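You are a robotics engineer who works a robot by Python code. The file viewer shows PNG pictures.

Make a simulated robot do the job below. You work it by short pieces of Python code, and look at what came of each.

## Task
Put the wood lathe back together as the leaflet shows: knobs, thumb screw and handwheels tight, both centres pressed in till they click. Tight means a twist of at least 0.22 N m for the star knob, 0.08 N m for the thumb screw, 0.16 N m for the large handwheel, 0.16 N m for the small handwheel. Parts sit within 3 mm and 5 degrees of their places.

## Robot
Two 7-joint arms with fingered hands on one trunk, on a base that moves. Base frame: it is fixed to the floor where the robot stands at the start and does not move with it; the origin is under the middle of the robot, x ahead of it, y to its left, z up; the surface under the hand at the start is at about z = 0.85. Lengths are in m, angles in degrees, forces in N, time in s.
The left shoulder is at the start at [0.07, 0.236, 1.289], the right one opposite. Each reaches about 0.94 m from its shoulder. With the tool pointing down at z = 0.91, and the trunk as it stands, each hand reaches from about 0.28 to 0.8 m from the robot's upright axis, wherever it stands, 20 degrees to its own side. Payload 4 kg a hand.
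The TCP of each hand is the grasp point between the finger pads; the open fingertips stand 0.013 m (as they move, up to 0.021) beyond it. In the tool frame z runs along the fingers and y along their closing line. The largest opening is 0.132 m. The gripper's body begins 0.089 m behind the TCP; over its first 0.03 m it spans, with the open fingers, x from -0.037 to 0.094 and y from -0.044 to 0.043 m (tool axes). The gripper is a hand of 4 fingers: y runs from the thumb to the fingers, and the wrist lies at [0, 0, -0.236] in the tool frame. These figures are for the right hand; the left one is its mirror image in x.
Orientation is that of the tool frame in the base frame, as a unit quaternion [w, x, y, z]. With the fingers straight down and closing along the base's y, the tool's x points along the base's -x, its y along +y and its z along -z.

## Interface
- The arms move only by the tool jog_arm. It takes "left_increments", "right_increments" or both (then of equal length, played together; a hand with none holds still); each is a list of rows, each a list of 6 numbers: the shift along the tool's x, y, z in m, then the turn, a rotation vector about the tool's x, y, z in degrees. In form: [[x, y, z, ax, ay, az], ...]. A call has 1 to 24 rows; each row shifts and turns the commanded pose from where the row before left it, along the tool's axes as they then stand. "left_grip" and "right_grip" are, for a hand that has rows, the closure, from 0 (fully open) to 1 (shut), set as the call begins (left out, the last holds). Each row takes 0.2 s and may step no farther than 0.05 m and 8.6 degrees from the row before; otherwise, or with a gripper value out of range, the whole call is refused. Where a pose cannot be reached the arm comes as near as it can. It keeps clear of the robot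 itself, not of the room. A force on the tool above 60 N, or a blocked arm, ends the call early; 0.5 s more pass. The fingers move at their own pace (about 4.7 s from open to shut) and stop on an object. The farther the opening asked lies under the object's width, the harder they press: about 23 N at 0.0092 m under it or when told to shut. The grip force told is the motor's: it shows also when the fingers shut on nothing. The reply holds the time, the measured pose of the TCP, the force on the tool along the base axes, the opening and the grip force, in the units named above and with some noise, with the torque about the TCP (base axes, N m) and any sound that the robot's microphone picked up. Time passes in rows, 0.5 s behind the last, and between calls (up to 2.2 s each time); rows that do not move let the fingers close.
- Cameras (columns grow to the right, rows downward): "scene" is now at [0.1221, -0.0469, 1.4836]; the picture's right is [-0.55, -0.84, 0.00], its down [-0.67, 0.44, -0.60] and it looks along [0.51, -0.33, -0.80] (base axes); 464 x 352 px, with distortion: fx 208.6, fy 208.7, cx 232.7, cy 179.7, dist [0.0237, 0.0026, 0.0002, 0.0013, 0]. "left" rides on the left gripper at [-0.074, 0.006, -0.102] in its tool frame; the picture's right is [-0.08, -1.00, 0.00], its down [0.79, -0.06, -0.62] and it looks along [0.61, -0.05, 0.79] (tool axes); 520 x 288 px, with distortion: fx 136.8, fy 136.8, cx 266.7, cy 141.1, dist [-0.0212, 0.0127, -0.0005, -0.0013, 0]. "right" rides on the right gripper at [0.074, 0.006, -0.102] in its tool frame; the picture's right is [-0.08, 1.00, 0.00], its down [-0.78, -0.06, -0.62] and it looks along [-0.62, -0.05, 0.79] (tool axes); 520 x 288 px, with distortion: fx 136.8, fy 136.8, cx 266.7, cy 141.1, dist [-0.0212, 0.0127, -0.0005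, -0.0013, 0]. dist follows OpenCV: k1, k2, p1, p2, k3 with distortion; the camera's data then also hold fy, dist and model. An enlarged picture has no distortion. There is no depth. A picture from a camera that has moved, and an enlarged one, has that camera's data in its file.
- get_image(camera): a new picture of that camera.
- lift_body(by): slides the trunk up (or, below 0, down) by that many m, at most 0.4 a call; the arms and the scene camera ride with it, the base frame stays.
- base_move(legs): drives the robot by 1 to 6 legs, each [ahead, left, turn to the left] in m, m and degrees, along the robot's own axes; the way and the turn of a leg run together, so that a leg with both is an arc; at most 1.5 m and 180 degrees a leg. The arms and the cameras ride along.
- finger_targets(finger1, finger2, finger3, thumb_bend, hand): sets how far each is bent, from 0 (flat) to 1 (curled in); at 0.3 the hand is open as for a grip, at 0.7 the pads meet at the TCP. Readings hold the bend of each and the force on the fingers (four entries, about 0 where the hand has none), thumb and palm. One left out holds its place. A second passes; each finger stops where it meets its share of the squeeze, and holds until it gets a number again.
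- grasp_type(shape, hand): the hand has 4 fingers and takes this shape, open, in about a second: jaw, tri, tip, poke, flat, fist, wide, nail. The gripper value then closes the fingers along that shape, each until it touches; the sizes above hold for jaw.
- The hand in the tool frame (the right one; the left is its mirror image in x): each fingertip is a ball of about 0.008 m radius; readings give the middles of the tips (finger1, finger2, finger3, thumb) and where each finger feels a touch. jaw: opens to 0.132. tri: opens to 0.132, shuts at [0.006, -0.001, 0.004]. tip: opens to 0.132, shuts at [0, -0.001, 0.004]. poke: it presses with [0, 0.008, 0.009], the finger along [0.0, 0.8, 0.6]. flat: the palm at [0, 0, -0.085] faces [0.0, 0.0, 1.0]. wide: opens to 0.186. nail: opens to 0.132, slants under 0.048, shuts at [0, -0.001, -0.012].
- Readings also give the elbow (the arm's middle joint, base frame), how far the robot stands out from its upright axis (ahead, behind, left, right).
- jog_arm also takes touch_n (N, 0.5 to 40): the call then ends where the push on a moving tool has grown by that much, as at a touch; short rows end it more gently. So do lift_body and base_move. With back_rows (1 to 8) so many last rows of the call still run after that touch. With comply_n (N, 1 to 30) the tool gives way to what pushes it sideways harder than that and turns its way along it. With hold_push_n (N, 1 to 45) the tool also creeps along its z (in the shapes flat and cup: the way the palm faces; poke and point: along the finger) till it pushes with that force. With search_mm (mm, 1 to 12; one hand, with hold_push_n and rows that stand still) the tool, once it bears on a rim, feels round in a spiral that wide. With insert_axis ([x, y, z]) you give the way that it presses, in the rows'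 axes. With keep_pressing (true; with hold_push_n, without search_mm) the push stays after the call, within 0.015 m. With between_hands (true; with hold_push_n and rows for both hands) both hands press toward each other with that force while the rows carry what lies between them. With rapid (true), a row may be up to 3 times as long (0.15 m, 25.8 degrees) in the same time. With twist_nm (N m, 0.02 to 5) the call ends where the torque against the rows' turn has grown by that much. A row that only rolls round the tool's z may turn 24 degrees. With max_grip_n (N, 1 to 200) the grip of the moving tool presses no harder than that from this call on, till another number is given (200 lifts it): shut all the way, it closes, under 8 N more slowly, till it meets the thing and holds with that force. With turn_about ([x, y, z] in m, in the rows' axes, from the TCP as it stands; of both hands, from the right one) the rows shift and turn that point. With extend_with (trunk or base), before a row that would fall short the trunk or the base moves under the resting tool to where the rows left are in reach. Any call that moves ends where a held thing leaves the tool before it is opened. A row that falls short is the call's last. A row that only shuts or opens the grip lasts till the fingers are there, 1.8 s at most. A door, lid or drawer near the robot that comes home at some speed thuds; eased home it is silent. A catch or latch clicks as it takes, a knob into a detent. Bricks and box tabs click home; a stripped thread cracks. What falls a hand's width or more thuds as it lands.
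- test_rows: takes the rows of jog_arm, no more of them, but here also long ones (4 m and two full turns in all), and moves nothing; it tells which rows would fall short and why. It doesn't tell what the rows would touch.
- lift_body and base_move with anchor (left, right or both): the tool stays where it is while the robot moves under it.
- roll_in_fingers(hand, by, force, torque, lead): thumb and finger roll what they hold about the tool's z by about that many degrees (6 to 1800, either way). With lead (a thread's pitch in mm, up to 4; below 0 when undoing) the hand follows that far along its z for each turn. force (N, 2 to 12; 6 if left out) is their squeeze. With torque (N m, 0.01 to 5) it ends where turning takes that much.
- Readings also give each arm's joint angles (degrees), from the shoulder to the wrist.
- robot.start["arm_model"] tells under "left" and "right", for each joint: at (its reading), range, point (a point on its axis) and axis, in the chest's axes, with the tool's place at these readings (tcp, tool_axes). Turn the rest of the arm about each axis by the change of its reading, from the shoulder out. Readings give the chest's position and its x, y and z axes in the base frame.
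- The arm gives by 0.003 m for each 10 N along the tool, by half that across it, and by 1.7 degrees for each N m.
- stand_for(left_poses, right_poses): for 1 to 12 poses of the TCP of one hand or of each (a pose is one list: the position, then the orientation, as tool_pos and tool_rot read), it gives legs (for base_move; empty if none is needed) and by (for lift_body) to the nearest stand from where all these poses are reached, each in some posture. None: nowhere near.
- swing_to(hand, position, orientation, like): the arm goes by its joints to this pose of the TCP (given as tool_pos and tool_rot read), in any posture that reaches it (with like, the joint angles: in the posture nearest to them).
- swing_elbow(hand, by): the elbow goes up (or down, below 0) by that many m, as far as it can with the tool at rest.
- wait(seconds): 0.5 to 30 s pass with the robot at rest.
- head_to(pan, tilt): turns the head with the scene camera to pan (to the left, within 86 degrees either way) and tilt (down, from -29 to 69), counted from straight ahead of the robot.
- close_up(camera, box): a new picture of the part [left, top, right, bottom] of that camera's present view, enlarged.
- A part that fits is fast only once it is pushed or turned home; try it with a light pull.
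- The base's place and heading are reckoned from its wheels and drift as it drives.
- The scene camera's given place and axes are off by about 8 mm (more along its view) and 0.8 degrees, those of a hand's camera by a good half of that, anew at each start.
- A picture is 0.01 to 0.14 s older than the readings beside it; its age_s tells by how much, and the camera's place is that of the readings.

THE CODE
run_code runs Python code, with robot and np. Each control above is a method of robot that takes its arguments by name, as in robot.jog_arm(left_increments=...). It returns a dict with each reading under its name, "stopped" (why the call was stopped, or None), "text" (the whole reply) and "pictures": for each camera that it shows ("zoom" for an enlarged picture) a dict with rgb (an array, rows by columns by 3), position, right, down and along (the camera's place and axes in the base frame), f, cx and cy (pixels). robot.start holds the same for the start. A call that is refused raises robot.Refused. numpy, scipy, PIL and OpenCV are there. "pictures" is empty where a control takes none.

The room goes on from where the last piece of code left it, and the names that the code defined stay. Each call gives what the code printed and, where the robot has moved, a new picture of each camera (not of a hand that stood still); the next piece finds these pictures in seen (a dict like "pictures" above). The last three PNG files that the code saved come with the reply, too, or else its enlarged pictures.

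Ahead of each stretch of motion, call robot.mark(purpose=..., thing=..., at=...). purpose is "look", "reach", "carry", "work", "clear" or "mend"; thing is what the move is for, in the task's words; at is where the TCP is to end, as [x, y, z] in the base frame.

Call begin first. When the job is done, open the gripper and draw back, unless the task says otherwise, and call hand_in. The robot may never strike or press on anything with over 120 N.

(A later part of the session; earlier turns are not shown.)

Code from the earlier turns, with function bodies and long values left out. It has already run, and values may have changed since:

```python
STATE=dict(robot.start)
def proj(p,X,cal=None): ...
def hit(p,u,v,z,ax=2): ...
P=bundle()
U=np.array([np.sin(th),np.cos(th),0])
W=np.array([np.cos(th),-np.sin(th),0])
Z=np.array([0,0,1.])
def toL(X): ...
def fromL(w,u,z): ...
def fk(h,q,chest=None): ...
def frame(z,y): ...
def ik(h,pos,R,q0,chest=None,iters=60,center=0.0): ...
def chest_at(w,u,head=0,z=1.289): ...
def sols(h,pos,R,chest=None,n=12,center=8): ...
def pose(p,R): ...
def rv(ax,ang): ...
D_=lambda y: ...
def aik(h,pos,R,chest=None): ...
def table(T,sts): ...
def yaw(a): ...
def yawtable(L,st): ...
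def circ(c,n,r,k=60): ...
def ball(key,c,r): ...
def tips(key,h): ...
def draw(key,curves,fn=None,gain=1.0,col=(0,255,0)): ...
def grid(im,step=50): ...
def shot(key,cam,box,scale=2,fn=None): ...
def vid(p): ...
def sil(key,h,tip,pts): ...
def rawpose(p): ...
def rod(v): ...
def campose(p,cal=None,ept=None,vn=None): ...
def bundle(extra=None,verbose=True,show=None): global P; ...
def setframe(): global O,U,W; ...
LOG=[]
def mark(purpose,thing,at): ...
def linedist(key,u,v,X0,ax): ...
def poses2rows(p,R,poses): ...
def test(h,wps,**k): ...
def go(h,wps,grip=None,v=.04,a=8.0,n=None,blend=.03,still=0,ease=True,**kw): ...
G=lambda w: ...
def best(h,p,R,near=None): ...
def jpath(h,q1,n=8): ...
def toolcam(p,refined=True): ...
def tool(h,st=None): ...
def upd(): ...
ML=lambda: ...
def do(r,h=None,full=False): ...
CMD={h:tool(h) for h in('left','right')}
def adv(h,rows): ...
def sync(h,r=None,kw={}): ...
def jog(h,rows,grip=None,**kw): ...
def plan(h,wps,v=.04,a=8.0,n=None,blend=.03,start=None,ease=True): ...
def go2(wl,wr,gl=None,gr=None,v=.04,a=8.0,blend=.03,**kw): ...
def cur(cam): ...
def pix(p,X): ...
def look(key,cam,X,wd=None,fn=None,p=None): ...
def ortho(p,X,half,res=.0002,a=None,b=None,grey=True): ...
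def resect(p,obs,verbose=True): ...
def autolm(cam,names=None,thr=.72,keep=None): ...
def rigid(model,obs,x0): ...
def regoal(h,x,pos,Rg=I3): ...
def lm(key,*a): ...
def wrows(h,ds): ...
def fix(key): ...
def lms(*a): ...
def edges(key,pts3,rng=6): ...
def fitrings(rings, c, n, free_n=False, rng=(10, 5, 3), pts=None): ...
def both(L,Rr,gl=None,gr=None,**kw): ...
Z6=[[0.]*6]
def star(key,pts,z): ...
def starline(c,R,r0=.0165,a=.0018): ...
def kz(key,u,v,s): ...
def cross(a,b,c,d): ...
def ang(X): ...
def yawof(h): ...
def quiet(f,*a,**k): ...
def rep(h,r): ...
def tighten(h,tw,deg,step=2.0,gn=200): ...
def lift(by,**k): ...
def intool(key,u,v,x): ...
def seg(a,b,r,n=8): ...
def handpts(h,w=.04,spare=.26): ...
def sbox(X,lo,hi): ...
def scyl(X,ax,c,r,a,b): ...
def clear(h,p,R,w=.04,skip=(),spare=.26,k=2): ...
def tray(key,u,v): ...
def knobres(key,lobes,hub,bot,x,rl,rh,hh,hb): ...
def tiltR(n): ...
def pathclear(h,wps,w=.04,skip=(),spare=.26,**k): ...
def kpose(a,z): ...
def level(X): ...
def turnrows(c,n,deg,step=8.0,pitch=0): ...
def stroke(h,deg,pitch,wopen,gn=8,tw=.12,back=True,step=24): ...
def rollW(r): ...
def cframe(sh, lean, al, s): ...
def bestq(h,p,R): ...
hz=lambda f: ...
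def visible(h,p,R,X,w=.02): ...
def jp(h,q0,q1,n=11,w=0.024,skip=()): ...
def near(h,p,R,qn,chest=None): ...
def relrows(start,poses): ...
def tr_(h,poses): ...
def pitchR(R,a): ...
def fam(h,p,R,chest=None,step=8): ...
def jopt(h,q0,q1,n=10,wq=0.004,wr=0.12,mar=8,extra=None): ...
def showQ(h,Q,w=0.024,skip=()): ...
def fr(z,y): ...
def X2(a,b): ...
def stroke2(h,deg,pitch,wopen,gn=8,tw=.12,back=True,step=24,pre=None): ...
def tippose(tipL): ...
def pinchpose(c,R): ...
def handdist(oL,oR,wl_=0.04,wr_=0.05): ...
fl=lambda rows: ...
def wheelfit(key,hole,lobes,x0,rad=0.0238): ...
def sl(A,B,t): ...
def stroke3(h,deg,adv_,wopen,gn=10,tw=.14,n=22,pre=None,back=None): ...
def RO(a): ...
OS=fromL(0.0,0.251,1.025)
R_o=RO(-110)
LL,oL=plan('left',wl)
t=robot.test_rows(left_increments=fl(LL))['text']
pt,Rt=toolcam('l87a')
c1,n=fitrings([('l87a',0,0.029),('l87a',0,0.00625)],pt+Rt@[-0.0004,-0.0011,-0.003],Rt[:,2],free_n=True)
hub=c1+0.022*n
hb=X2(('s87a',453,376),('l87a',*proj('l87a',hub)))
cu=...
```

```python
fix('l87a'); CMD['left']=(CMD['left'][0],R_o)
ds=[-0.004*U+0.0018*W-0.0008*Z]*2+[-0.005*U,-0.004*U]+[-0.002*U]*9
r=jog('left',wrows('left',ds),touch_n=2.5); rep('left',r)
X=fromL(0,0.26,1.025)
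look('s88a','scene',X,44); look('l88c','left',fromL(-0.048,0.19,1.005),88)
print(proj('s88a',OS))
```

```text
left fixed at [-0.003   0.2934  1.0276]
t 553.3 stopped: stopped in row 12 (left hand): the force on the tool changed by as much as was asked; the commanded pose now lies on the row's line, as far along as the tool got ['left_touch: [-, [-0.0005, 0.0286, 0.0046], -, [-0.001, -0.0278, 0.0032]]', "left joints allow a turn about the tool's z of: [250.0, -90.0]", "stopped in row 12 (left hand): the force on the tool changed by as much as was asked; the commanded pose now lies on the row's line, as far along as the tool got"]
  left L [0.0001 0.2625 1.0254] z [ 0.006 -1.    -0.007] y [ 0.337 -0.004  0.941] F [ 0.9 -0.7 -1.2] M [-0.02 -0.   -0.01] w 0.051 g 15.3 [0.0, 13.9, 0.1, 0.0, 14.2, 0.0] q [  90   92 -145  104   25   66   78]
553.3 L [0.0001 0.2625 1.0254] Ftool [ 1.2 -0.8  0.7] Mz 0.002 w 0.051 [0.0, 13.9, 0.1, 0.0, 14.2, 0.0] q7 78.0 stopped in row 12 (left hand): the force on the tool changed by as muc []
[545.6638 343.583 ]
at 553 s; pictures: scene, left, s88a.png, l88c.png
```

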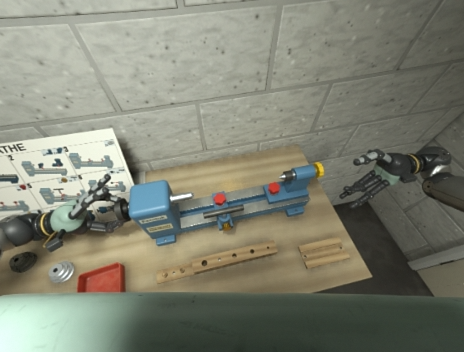

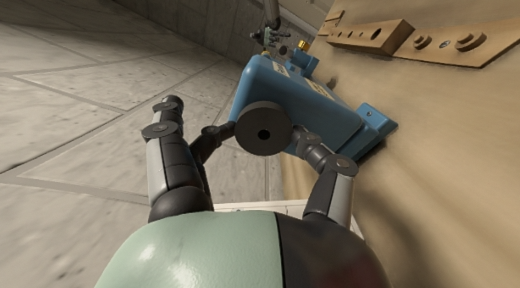

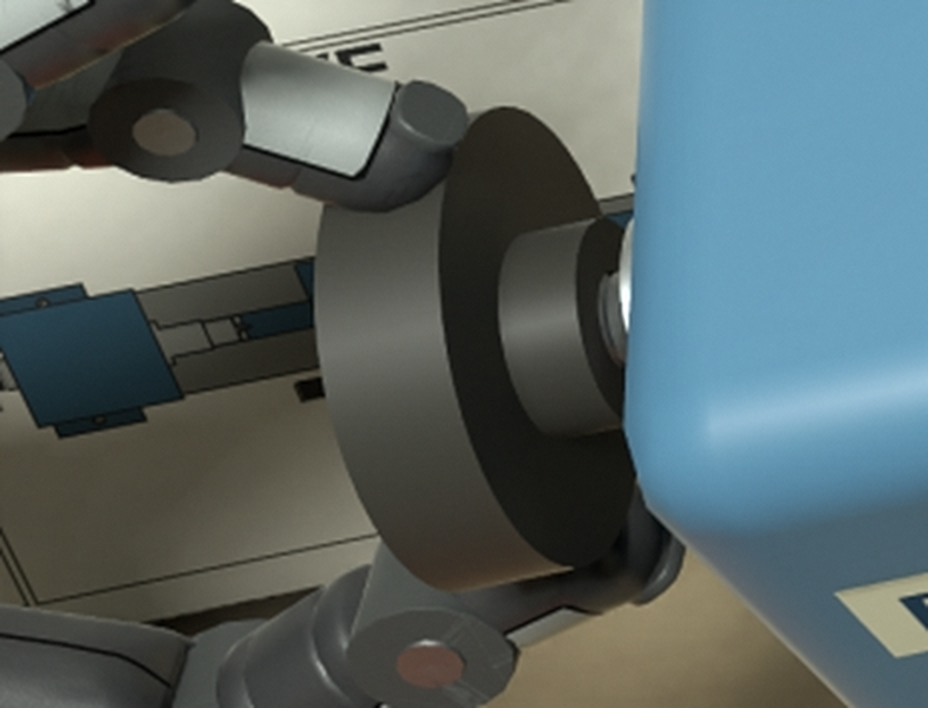

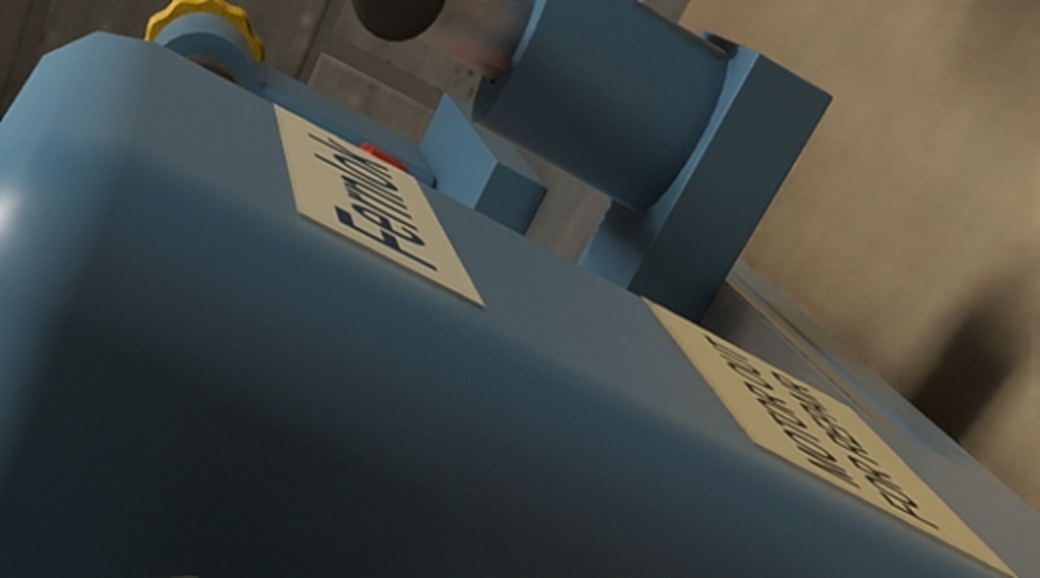

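```python
mark('work','large handwheel',fromL(0,0.258,1.025))
CMD['left']=(CMD['left'][0],R_o)
rows=[[0,-0.0006,0,0,0,0]]+[[0,0,0,0,0,18.4]]*13
r=jog('left',rows,hold_push_n=3,twist_nm=0.18); rep('left',r)
look('s89a','scene',X,44); print(proj('s89a',OS),toL(np.array(STATE['left_elbow'])))
```

```text
t 556.6 stopped: None ['left_touch: [-, [-0.0002, 0.0284, 0.005], -, [-0.0006, -0.0283, 0.0026]]', "left joints allow a turn about the tool's z of: [10.0, -330.0]"]
  left L [0.0004 0.2617 1.0252] z [ 0.006 -1.    -0.003] y [ 0.634  0.007 -0.773] F [ 0.2  1.4 -1.7] M [-0.02  0.09 -0.06] w 0.051 g 15.3 [0.0, 15.1, 0.0, 0.0, 14.2, 0.1] q [  70   91 -127  104   28   66 -160]
556.6 L [0.0004 0.2617 1.0252] Ftool [ 0.9  1.4 -1.4] Mz -0.089 w 0.051 [0.0, 15.1, 0.0, 0.0, 14.2, 0.1] q7 -159.6  []
[547.586  352.3114] [-0.2084  0.598   1.2969]
at 557 s; pictures: scene, left, s89a.png
```

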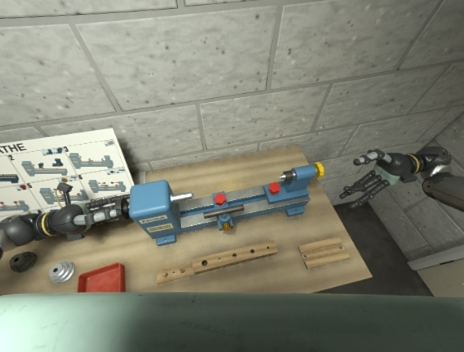

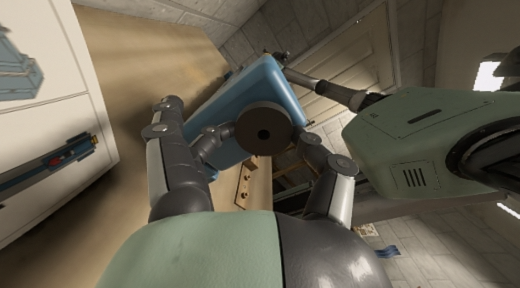

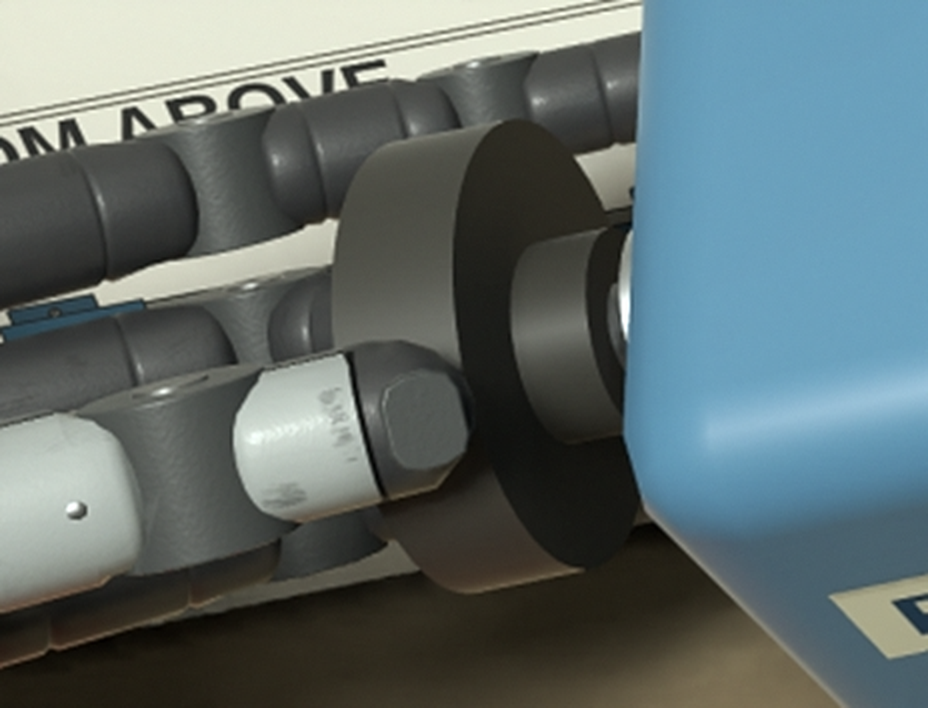

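```python
CMD['left']=(CMD['left'][0],RO(129.2))
r=jog('left',Z6+[[0,0,0,0,0,-23.1]]*13,grip=G(0.065)); rep('left',r)
look('s90a','scene',X,44); look('l90a','left',CMD['left'][0],130); print(proj('s90a',OS))
pt,Rt=toolcam('l90a')
c1,n=fitrings([('l90a',0,0.029),('l90a',0,0.00625)],pt+Rt@[-0.0004,-0.0011,-0.003],Rt[:,2],rng=(16,8,3),free_n=True); print('tcp',toL(pt),Rt.T@(c1-pt),Rt.T@n)
```

```text
t 560.7 stopped: None ["left joints allow a turn about the tool's z of: [310.0, -30.0]"]
  left L [0.0003 0.2604 1.0256] z [-0.    -1.    -0.001] y [ 0.988 -0.001  0.152] F [-0.3 -0.6  0. ] M [ 0.01 -0.02  0.01] w 0.0647 g 0.1 [0.0, 0.0, 0.0, 0.0, 0.0, 0.1] q [  56   90 -113  104   28   66  141]
560.7 L [0.0003 0.2604 1.0256] Ftool [-0.1 -0.3  0.6] Mz 0.019 w 0.0647 [0.0, 0.0, 0.0, 0.0, 0.0, 0.1] q7 141.4  []
[545.1968 352.1003]
centre [-0.0002  0.2648  1.0255] n [ 0.0029 -1.      0.0015] med res 0.03 183
tcp [0.0003 0.2604 1.0256] [ 0.0001 -0.0005 -0.0044] [-0.002   0.0037  1.    ]
at 561 s; pictures: scene, left, s90a.png, l90a.png
```

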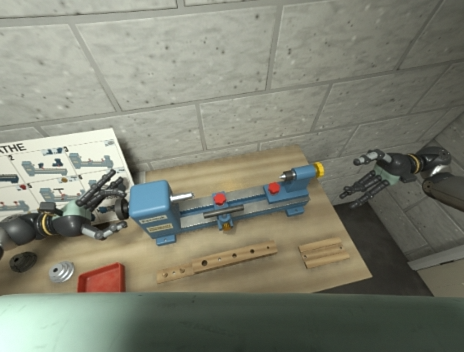

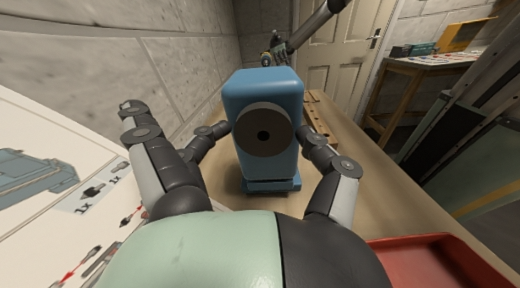

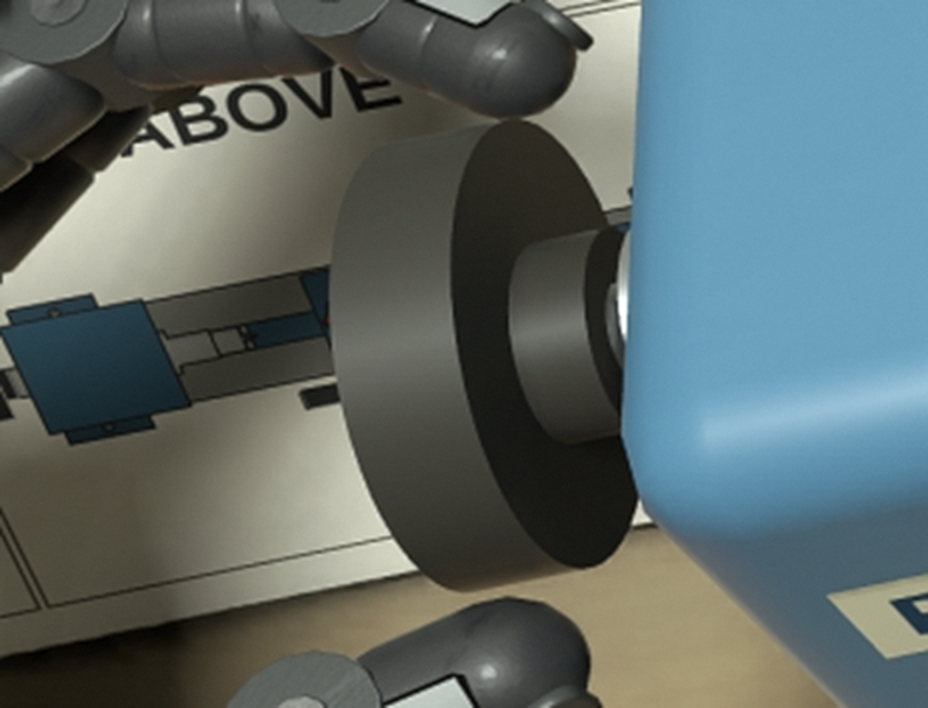

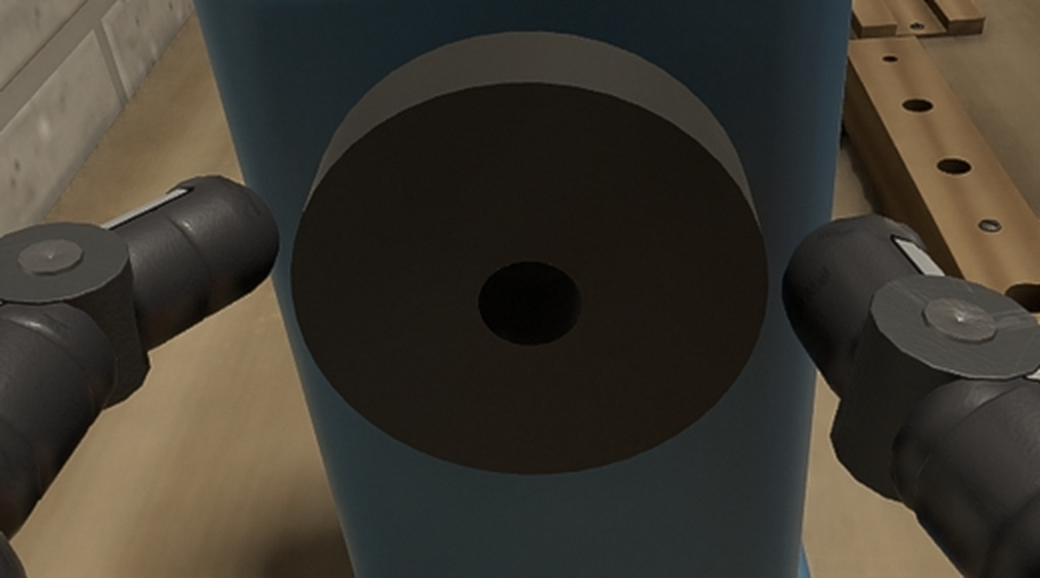

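```python
r=stroke3('left',295,0.0014,0.066,gn=9,tw=0.17,n=14,pre=[0,-0.0002,-0.001])
if not r['stopped']: r=stroke3('left',295,0.0014,0.066,gn=9,tw=0.17,n=18)
print(STATE['left_joint angles'])
look('s91a','scene',X,44); look('l91a','left',CMD['left'][0],130); print(proj('s91a',OS))
pt,Rt=toolcam('l91a')
c1,n=fitrings([('l91a',0,0.029),('l91a',0,0.00625)],pt+Rt@[-0.0004,-0.0011,-0.003],Rt[:,2],rng=(16,8,3),free_n=True); print('tcp',toL(pt),Rt.T@(c1-pt),Rt.T@n)
```

```text
564.3 L [0.0008 0.2599 1.0264] Ftool [-2.7  1.  -1.9] Mz -0.031 w 0.0518 [0.0, 8.7, 0.1, 0.0, 8.7, 0.0] q7 -153.8  []
573.7 L [0.0014 0.2581 1.0255] Ftool [-1.7  1.4  1.3] Mz 0.004 w 0.0523 [0.0, 10.0, 0.0, 0.0, 7.6, 0.1] q7 -153.8  []
[18.2, 90.6, -75.1, 104.5, 28.3, 65.6, 141.2]
[545.2727 352.2641]
centre [-0.0002  0.2621  1.0261] n [ 0.002  -1.      0.0004] med res 0.029 183
tcp [0.0001 0.2588 1.0263] [ 0.0002 -0.0004 -0.0032] [-0.006   0.0016  1.    ]
at 578 s; pictures: scene, s91a.png, l91a.png
```

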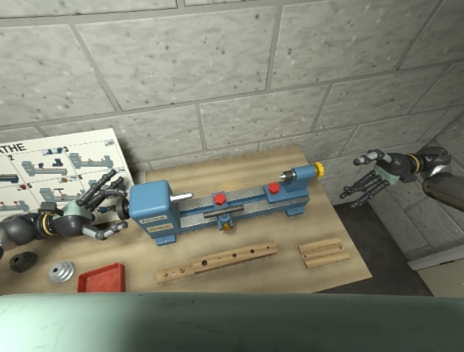

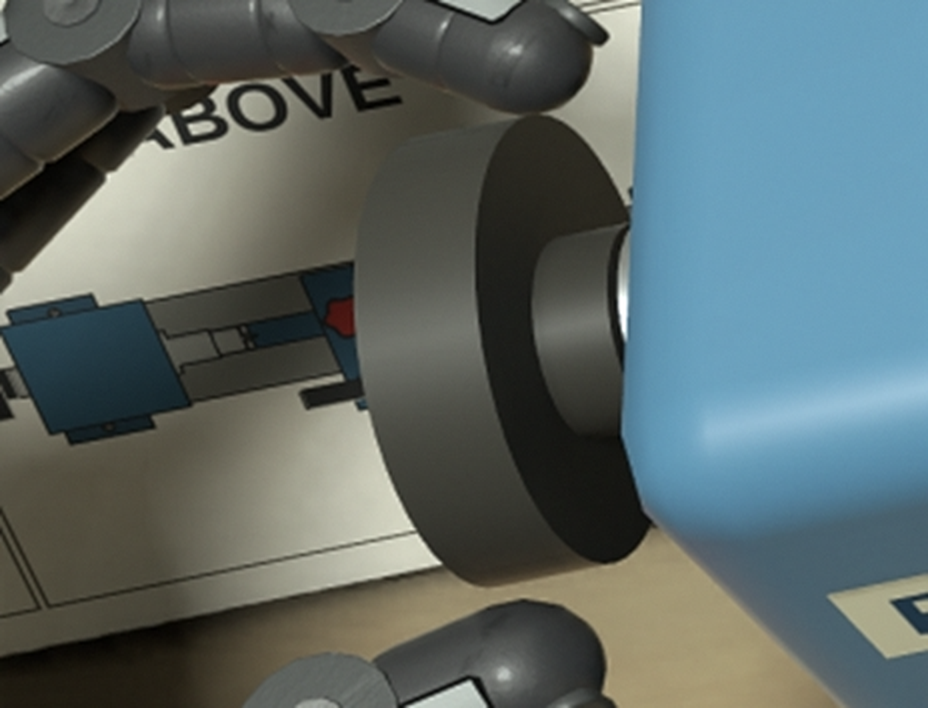

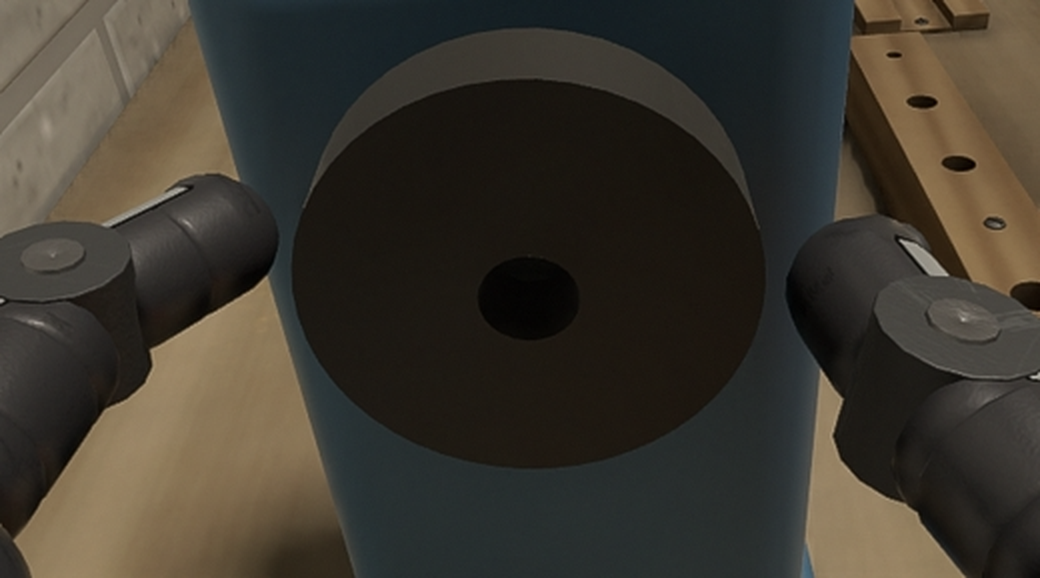

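```python
an=[20]*6+[15,12,10]+[8]*14
rows=Z6+[[0,0,0.00175*a/360,0,0,a] for a in an]; print(sum(an),len(rows))
r=jog('left',rows,grip=1,max_grip_n=12,twist_nm=0.16); rep('left',r)
look('s92a','scene',X,44); print(proj('s92a',OS))
```

```text
269 24
t 583.8 stopped: stopped in row 24 (left hand): the torque grew by the amount asked; the commanded pose is now the measured one ['left_touch: [-, [0.0011, 0.0291, 0.0046], -, [0.0, -0.0283, 0.0029]]', "left joints allow a turn about the tool's z of: [50.0, -280.0]", 'stopped in row 24 (left hand): the torque grew by the amount asked; the commanded pose is now the measured one']
  left L [-0.0008  0.2573  1.0278] z [ 0.005 -1.    -0.006] y [-0.082  0.006 -0.997] F [-0.7 -0.5 -0.5] M [-0.03 -0.23  0.04] w 0.0523 g 11.9 [0.1, 12.9, 0.0, 0.0, 11.6, 0.0] q [  12   91  -69  105   28   65 -116]
583.8 L [-0.0008  0.2573  1.0278] Ftool [0.6 0.5 0.5] Mz 0.233 w 0.0523 [0.1, 12.9, 0.0, 0.0, 11.6, 0.0] q7 -115.5 stopped in row 24 (left hand): the torque grew by the amount asked; th []
[545.3515 351.4871]
at 584 s; pictures: scene, left, s92a.png
```

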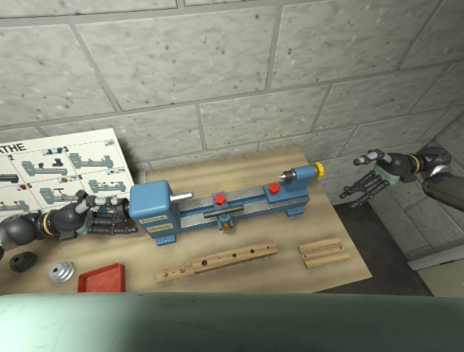

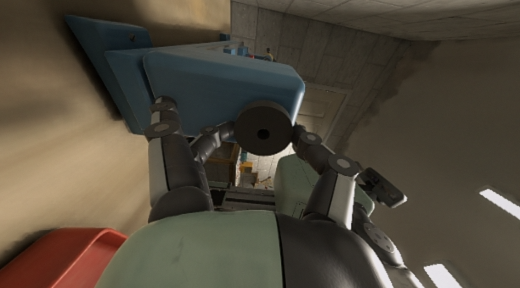

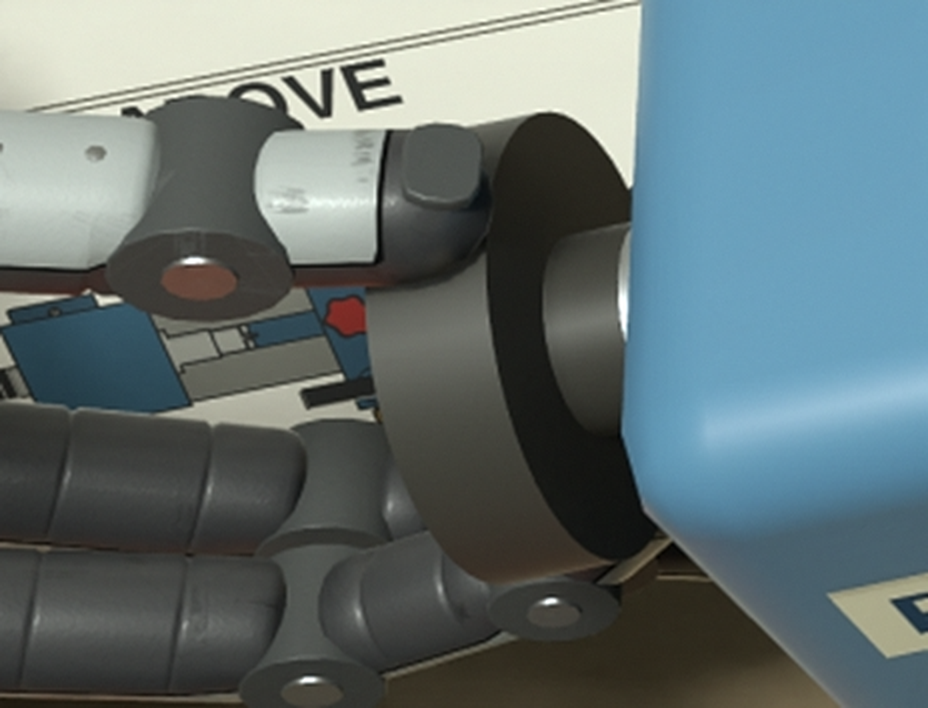

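```python
r=jog('left',[[0,0,0,0,0,1.2]]*22,grip=1,max_grip_n=18,twist_nm=0.45); rep('left',r)
print([l for l in r['text'].split('\n') if 'heard' in l])
```

```text
t 587.9 stopped: stopped in row 15 (left hand): the torque grew by the amount asked; the commanded pose is now the measured one ['left_touch: [-, [0.0013, 0.0288, 0.0051], -, [-0.0011, -0.0276, 0.0032]]', "left joints allow a turn about the tool's z of: [40.0, -300.0]", 'stopped in row 15 (left hand): the torque grew by the amount asked; the commanded pose is now the measured one']
  left L [0.0007 0.257  1.0249] z [ 0.    -1.    -0.008] y [ 0.163  0.008 -0.987] F [-0.4  0.1  0.5] M [0.02 0.2  0.01] w 0.0515 g 17.8 [0.0, 16.2, 0.0, 0.0, 15.3, 0.0] q [  12   91  -69  105   28   66 -130]
587.9 L [0.0007 0.257  1.0249] Ftool [ 0.3 -0.6 -0.1] Mz -0.203 w 0.0515 [0.0, 16.2, 0.0, 0.0, 15.3, 0.0] q7 -129.9 stopped in row 15 (left hand): the torque grew by the amount asked; th []
[]
at 588 s; pictures: scene, left
```

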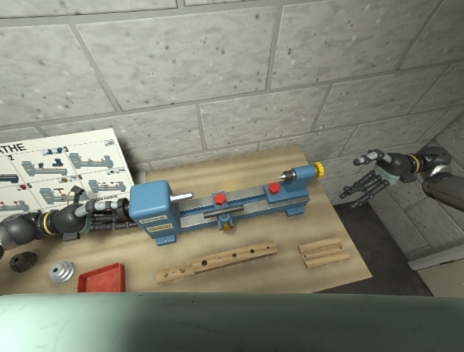

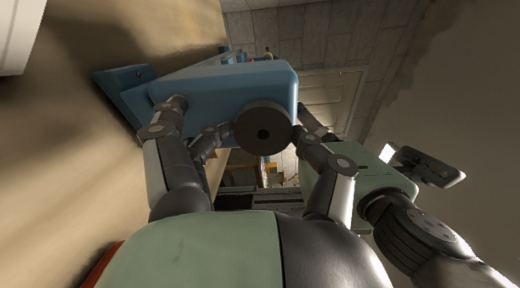

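```python
r=jog('left',[[0,0,0,0,0,0.9]]*14,twist_nm=0.11); rep('left',r)
print([l for l in r['text'].split('\n') if 'heard' in l])
```

```text
t 588.8 stopped: stopped in row 3 (left hand): the torque grew by the amount asked; the commanded pose is now the measured one ['left_touch: [-, [0.0012, 0.029, 0.0044], -, [-0.0009, -0.0284, 0.0033]]', "left joints allow a turn about the tool's z of: [40.0, -300.0]", 'stopped in row 3 (left hand): the torque grew by the amount asked; the commanded pose is now the measured one']
  left L [-0.001   0.2572  1.0255] z [-0.002 -1.    -0.006] y [ 0.171  0.006 -0.985] F [-0.4  0.1  0.8] M [-0.02  0.27  0.01] w 0.0514 g 17.6 [0.1, 16.4, 0.1, 0.1, 15.5, 0.1] q [  12   91  -69  105   28   66 -130]
588.8 L [-0.001   0.2572  1.0255] Ftool [ 0.3 -0.9 -0.1] Mz -0.27 w 0.0514 [0.1, 16.4, 0.1, 0.1, 15.5, 0.1] q7 -130.4 stopped in row 3 (left hand): the torque grew by the amount asked; the []
[]
at 589 s; pictures: scene
```

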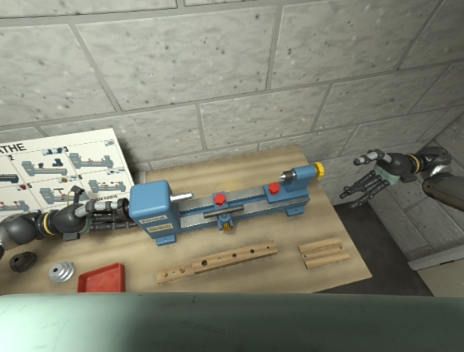

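```python
pl,Rl_=CMD['left']
wl=[(pl+0.04*U,Rl_),(fromL(-0.06,0.345,1.13),Rl_)]
pathclear('left',wl,0.09,spare=0); LL=Z6*4+plan('left',wl,n=7)[0]
t=robot.test_rows(left_increments=fl(LL))['text']; print(t[:60])
if t.startswith('every'):
    mark('clear','large handwheel',wl[-1][0])
    r=jog('left',LL,grip=G(0.10)); rep('left',r)
    look('s93a','scene',fromL(-0.02,0.0,0.97),240)
    look('s93b','scene',fromL(-0.04,0.0,0.99),78)
    shot('s93','scene',[0,0,464,352])
```

```text
least clearance (29, 'head') row 1 of 6
every row is in reach
left fingertips at the last pose, as n
t 593.3 stopped: None ["left joints allow a turn about the tool's z of: [70.0, -350.0]"]
  left L [-0.0602  0.3455  1.13  ] z [-0.001 -1.    -0.006] y [ 0.18   0.006 -0.984] F [0.  0.9 0.2] M [ 0.    0.   -0.01] w 0.0992 g 0.1 [0.0, 0.0, 0.0, 0.0, 0.0, 0.0] q [  15  108  -85  109   68   75 -103]
593.3 L [-0.0602  0.3455  1.13  ] Ftool [-0.  -0.2 -0.9] Mz 0.0 w 0.0992 [0.0, 0.0, 0.0, 0.0, 0.0, 0.0] q7 -102.6  []
at 593 s; pictures: scene, left, s93a.png, s93b.png, s93.png
```

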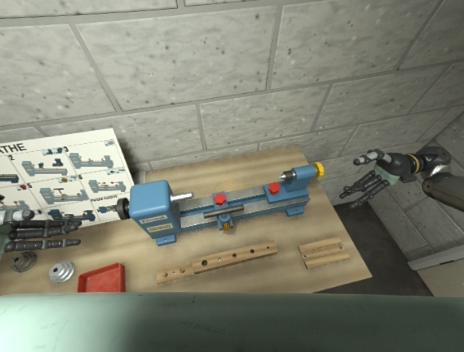

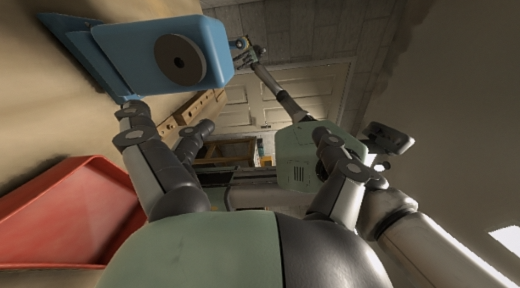

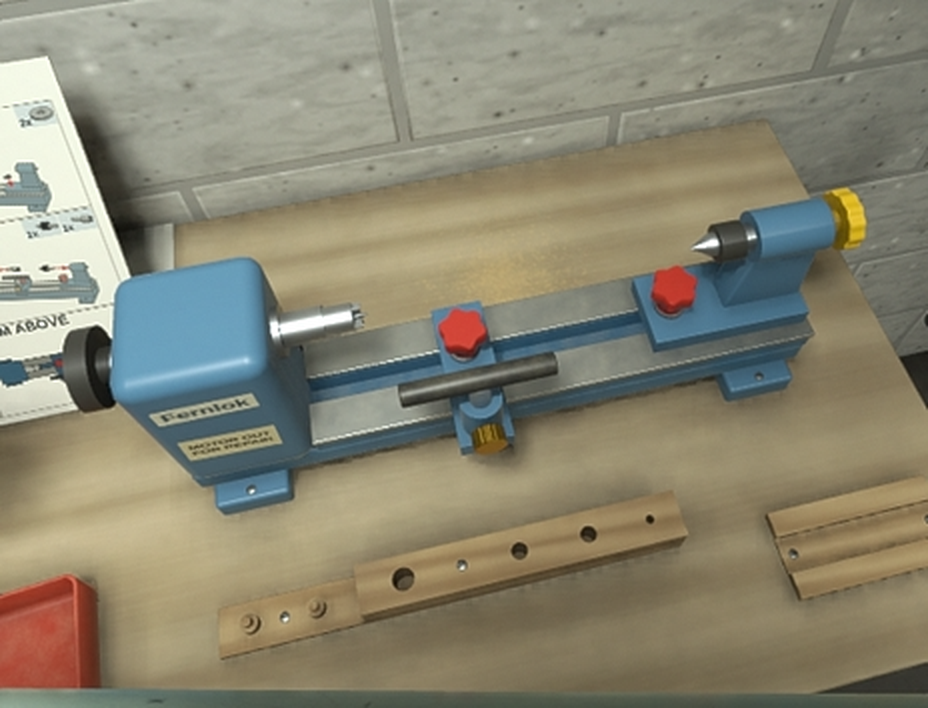

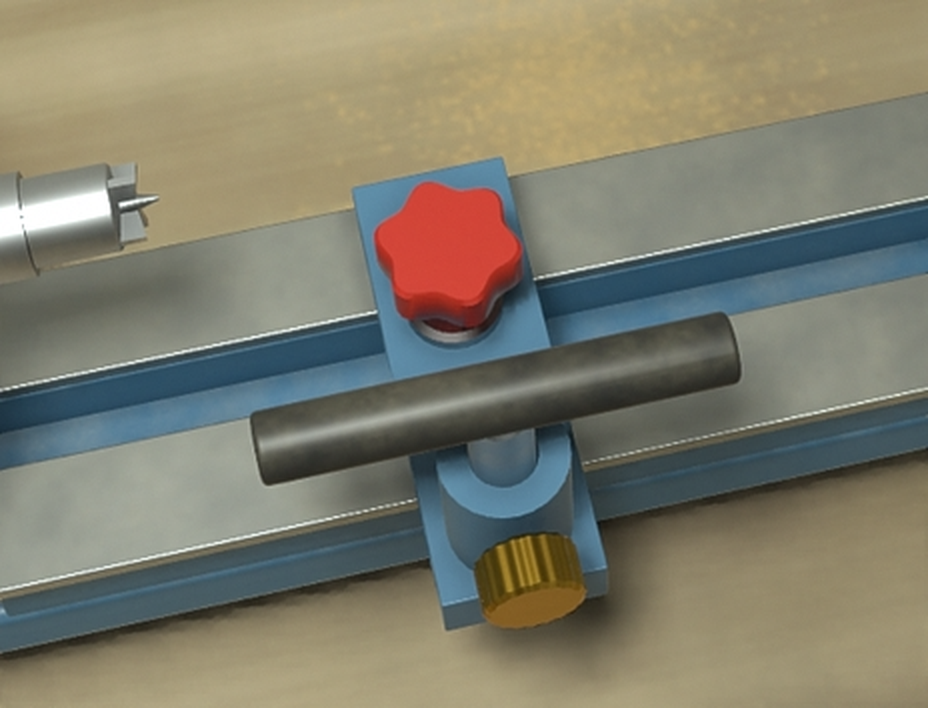

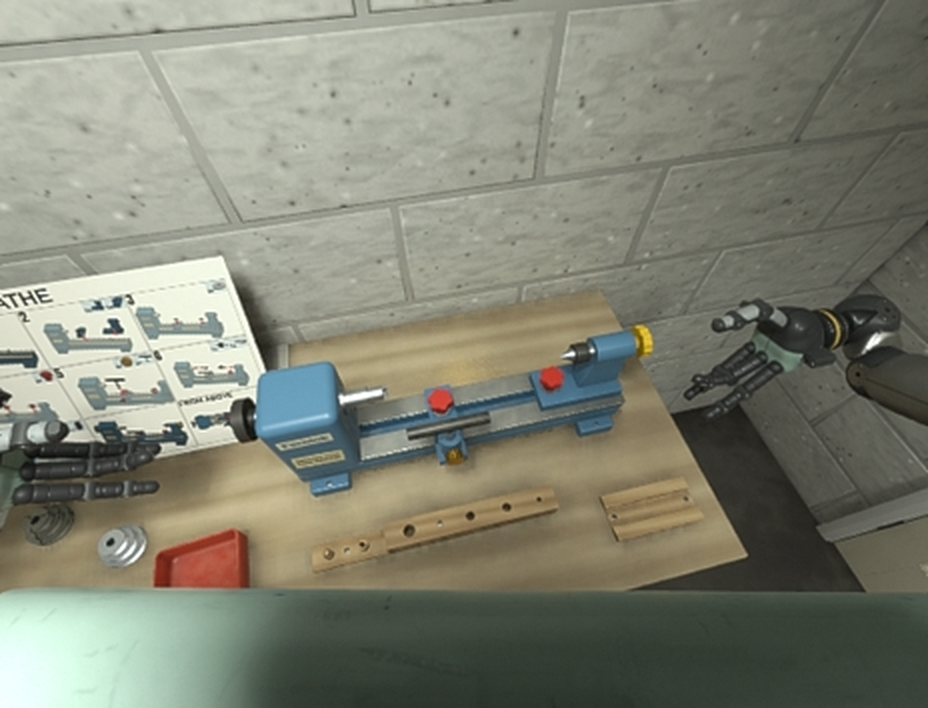

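```python
a=toL(hit('s93b',260,448,1.015)); b=toL(hit('s93b',732,347,1.015)); print(a,b,np.degrees(np.arctan2((a-b)[0],(a-b)[1])))
a=toL(hit('s93b',353,187,0.9423)); b=toL(hit('s93b',441,607,0.9423)); print(a,b,np.degrees(np.arctan2((a-b)[1],(a-b)[0])))
print(sorted({(s.get('time_s'),l) for s in LOG for l in s.get('text','').split('\n') if l.startswith('heard')}))
```

```text
[-0.0617  0.0523  1.015 ] [-0.0617 -0.0563  1.015 ] 0.012227082238843225
[0.0424 0.0194 0.9423] [-0.0793  0.019   0.9423] 0.1946161881218137
[(428.3, 'heard: snap'), (447.6, 'heard: snap')]
at 593 s; pictures: none, as the robot has not moved
```

Request:
hand_in()

```text
Handed in.
```

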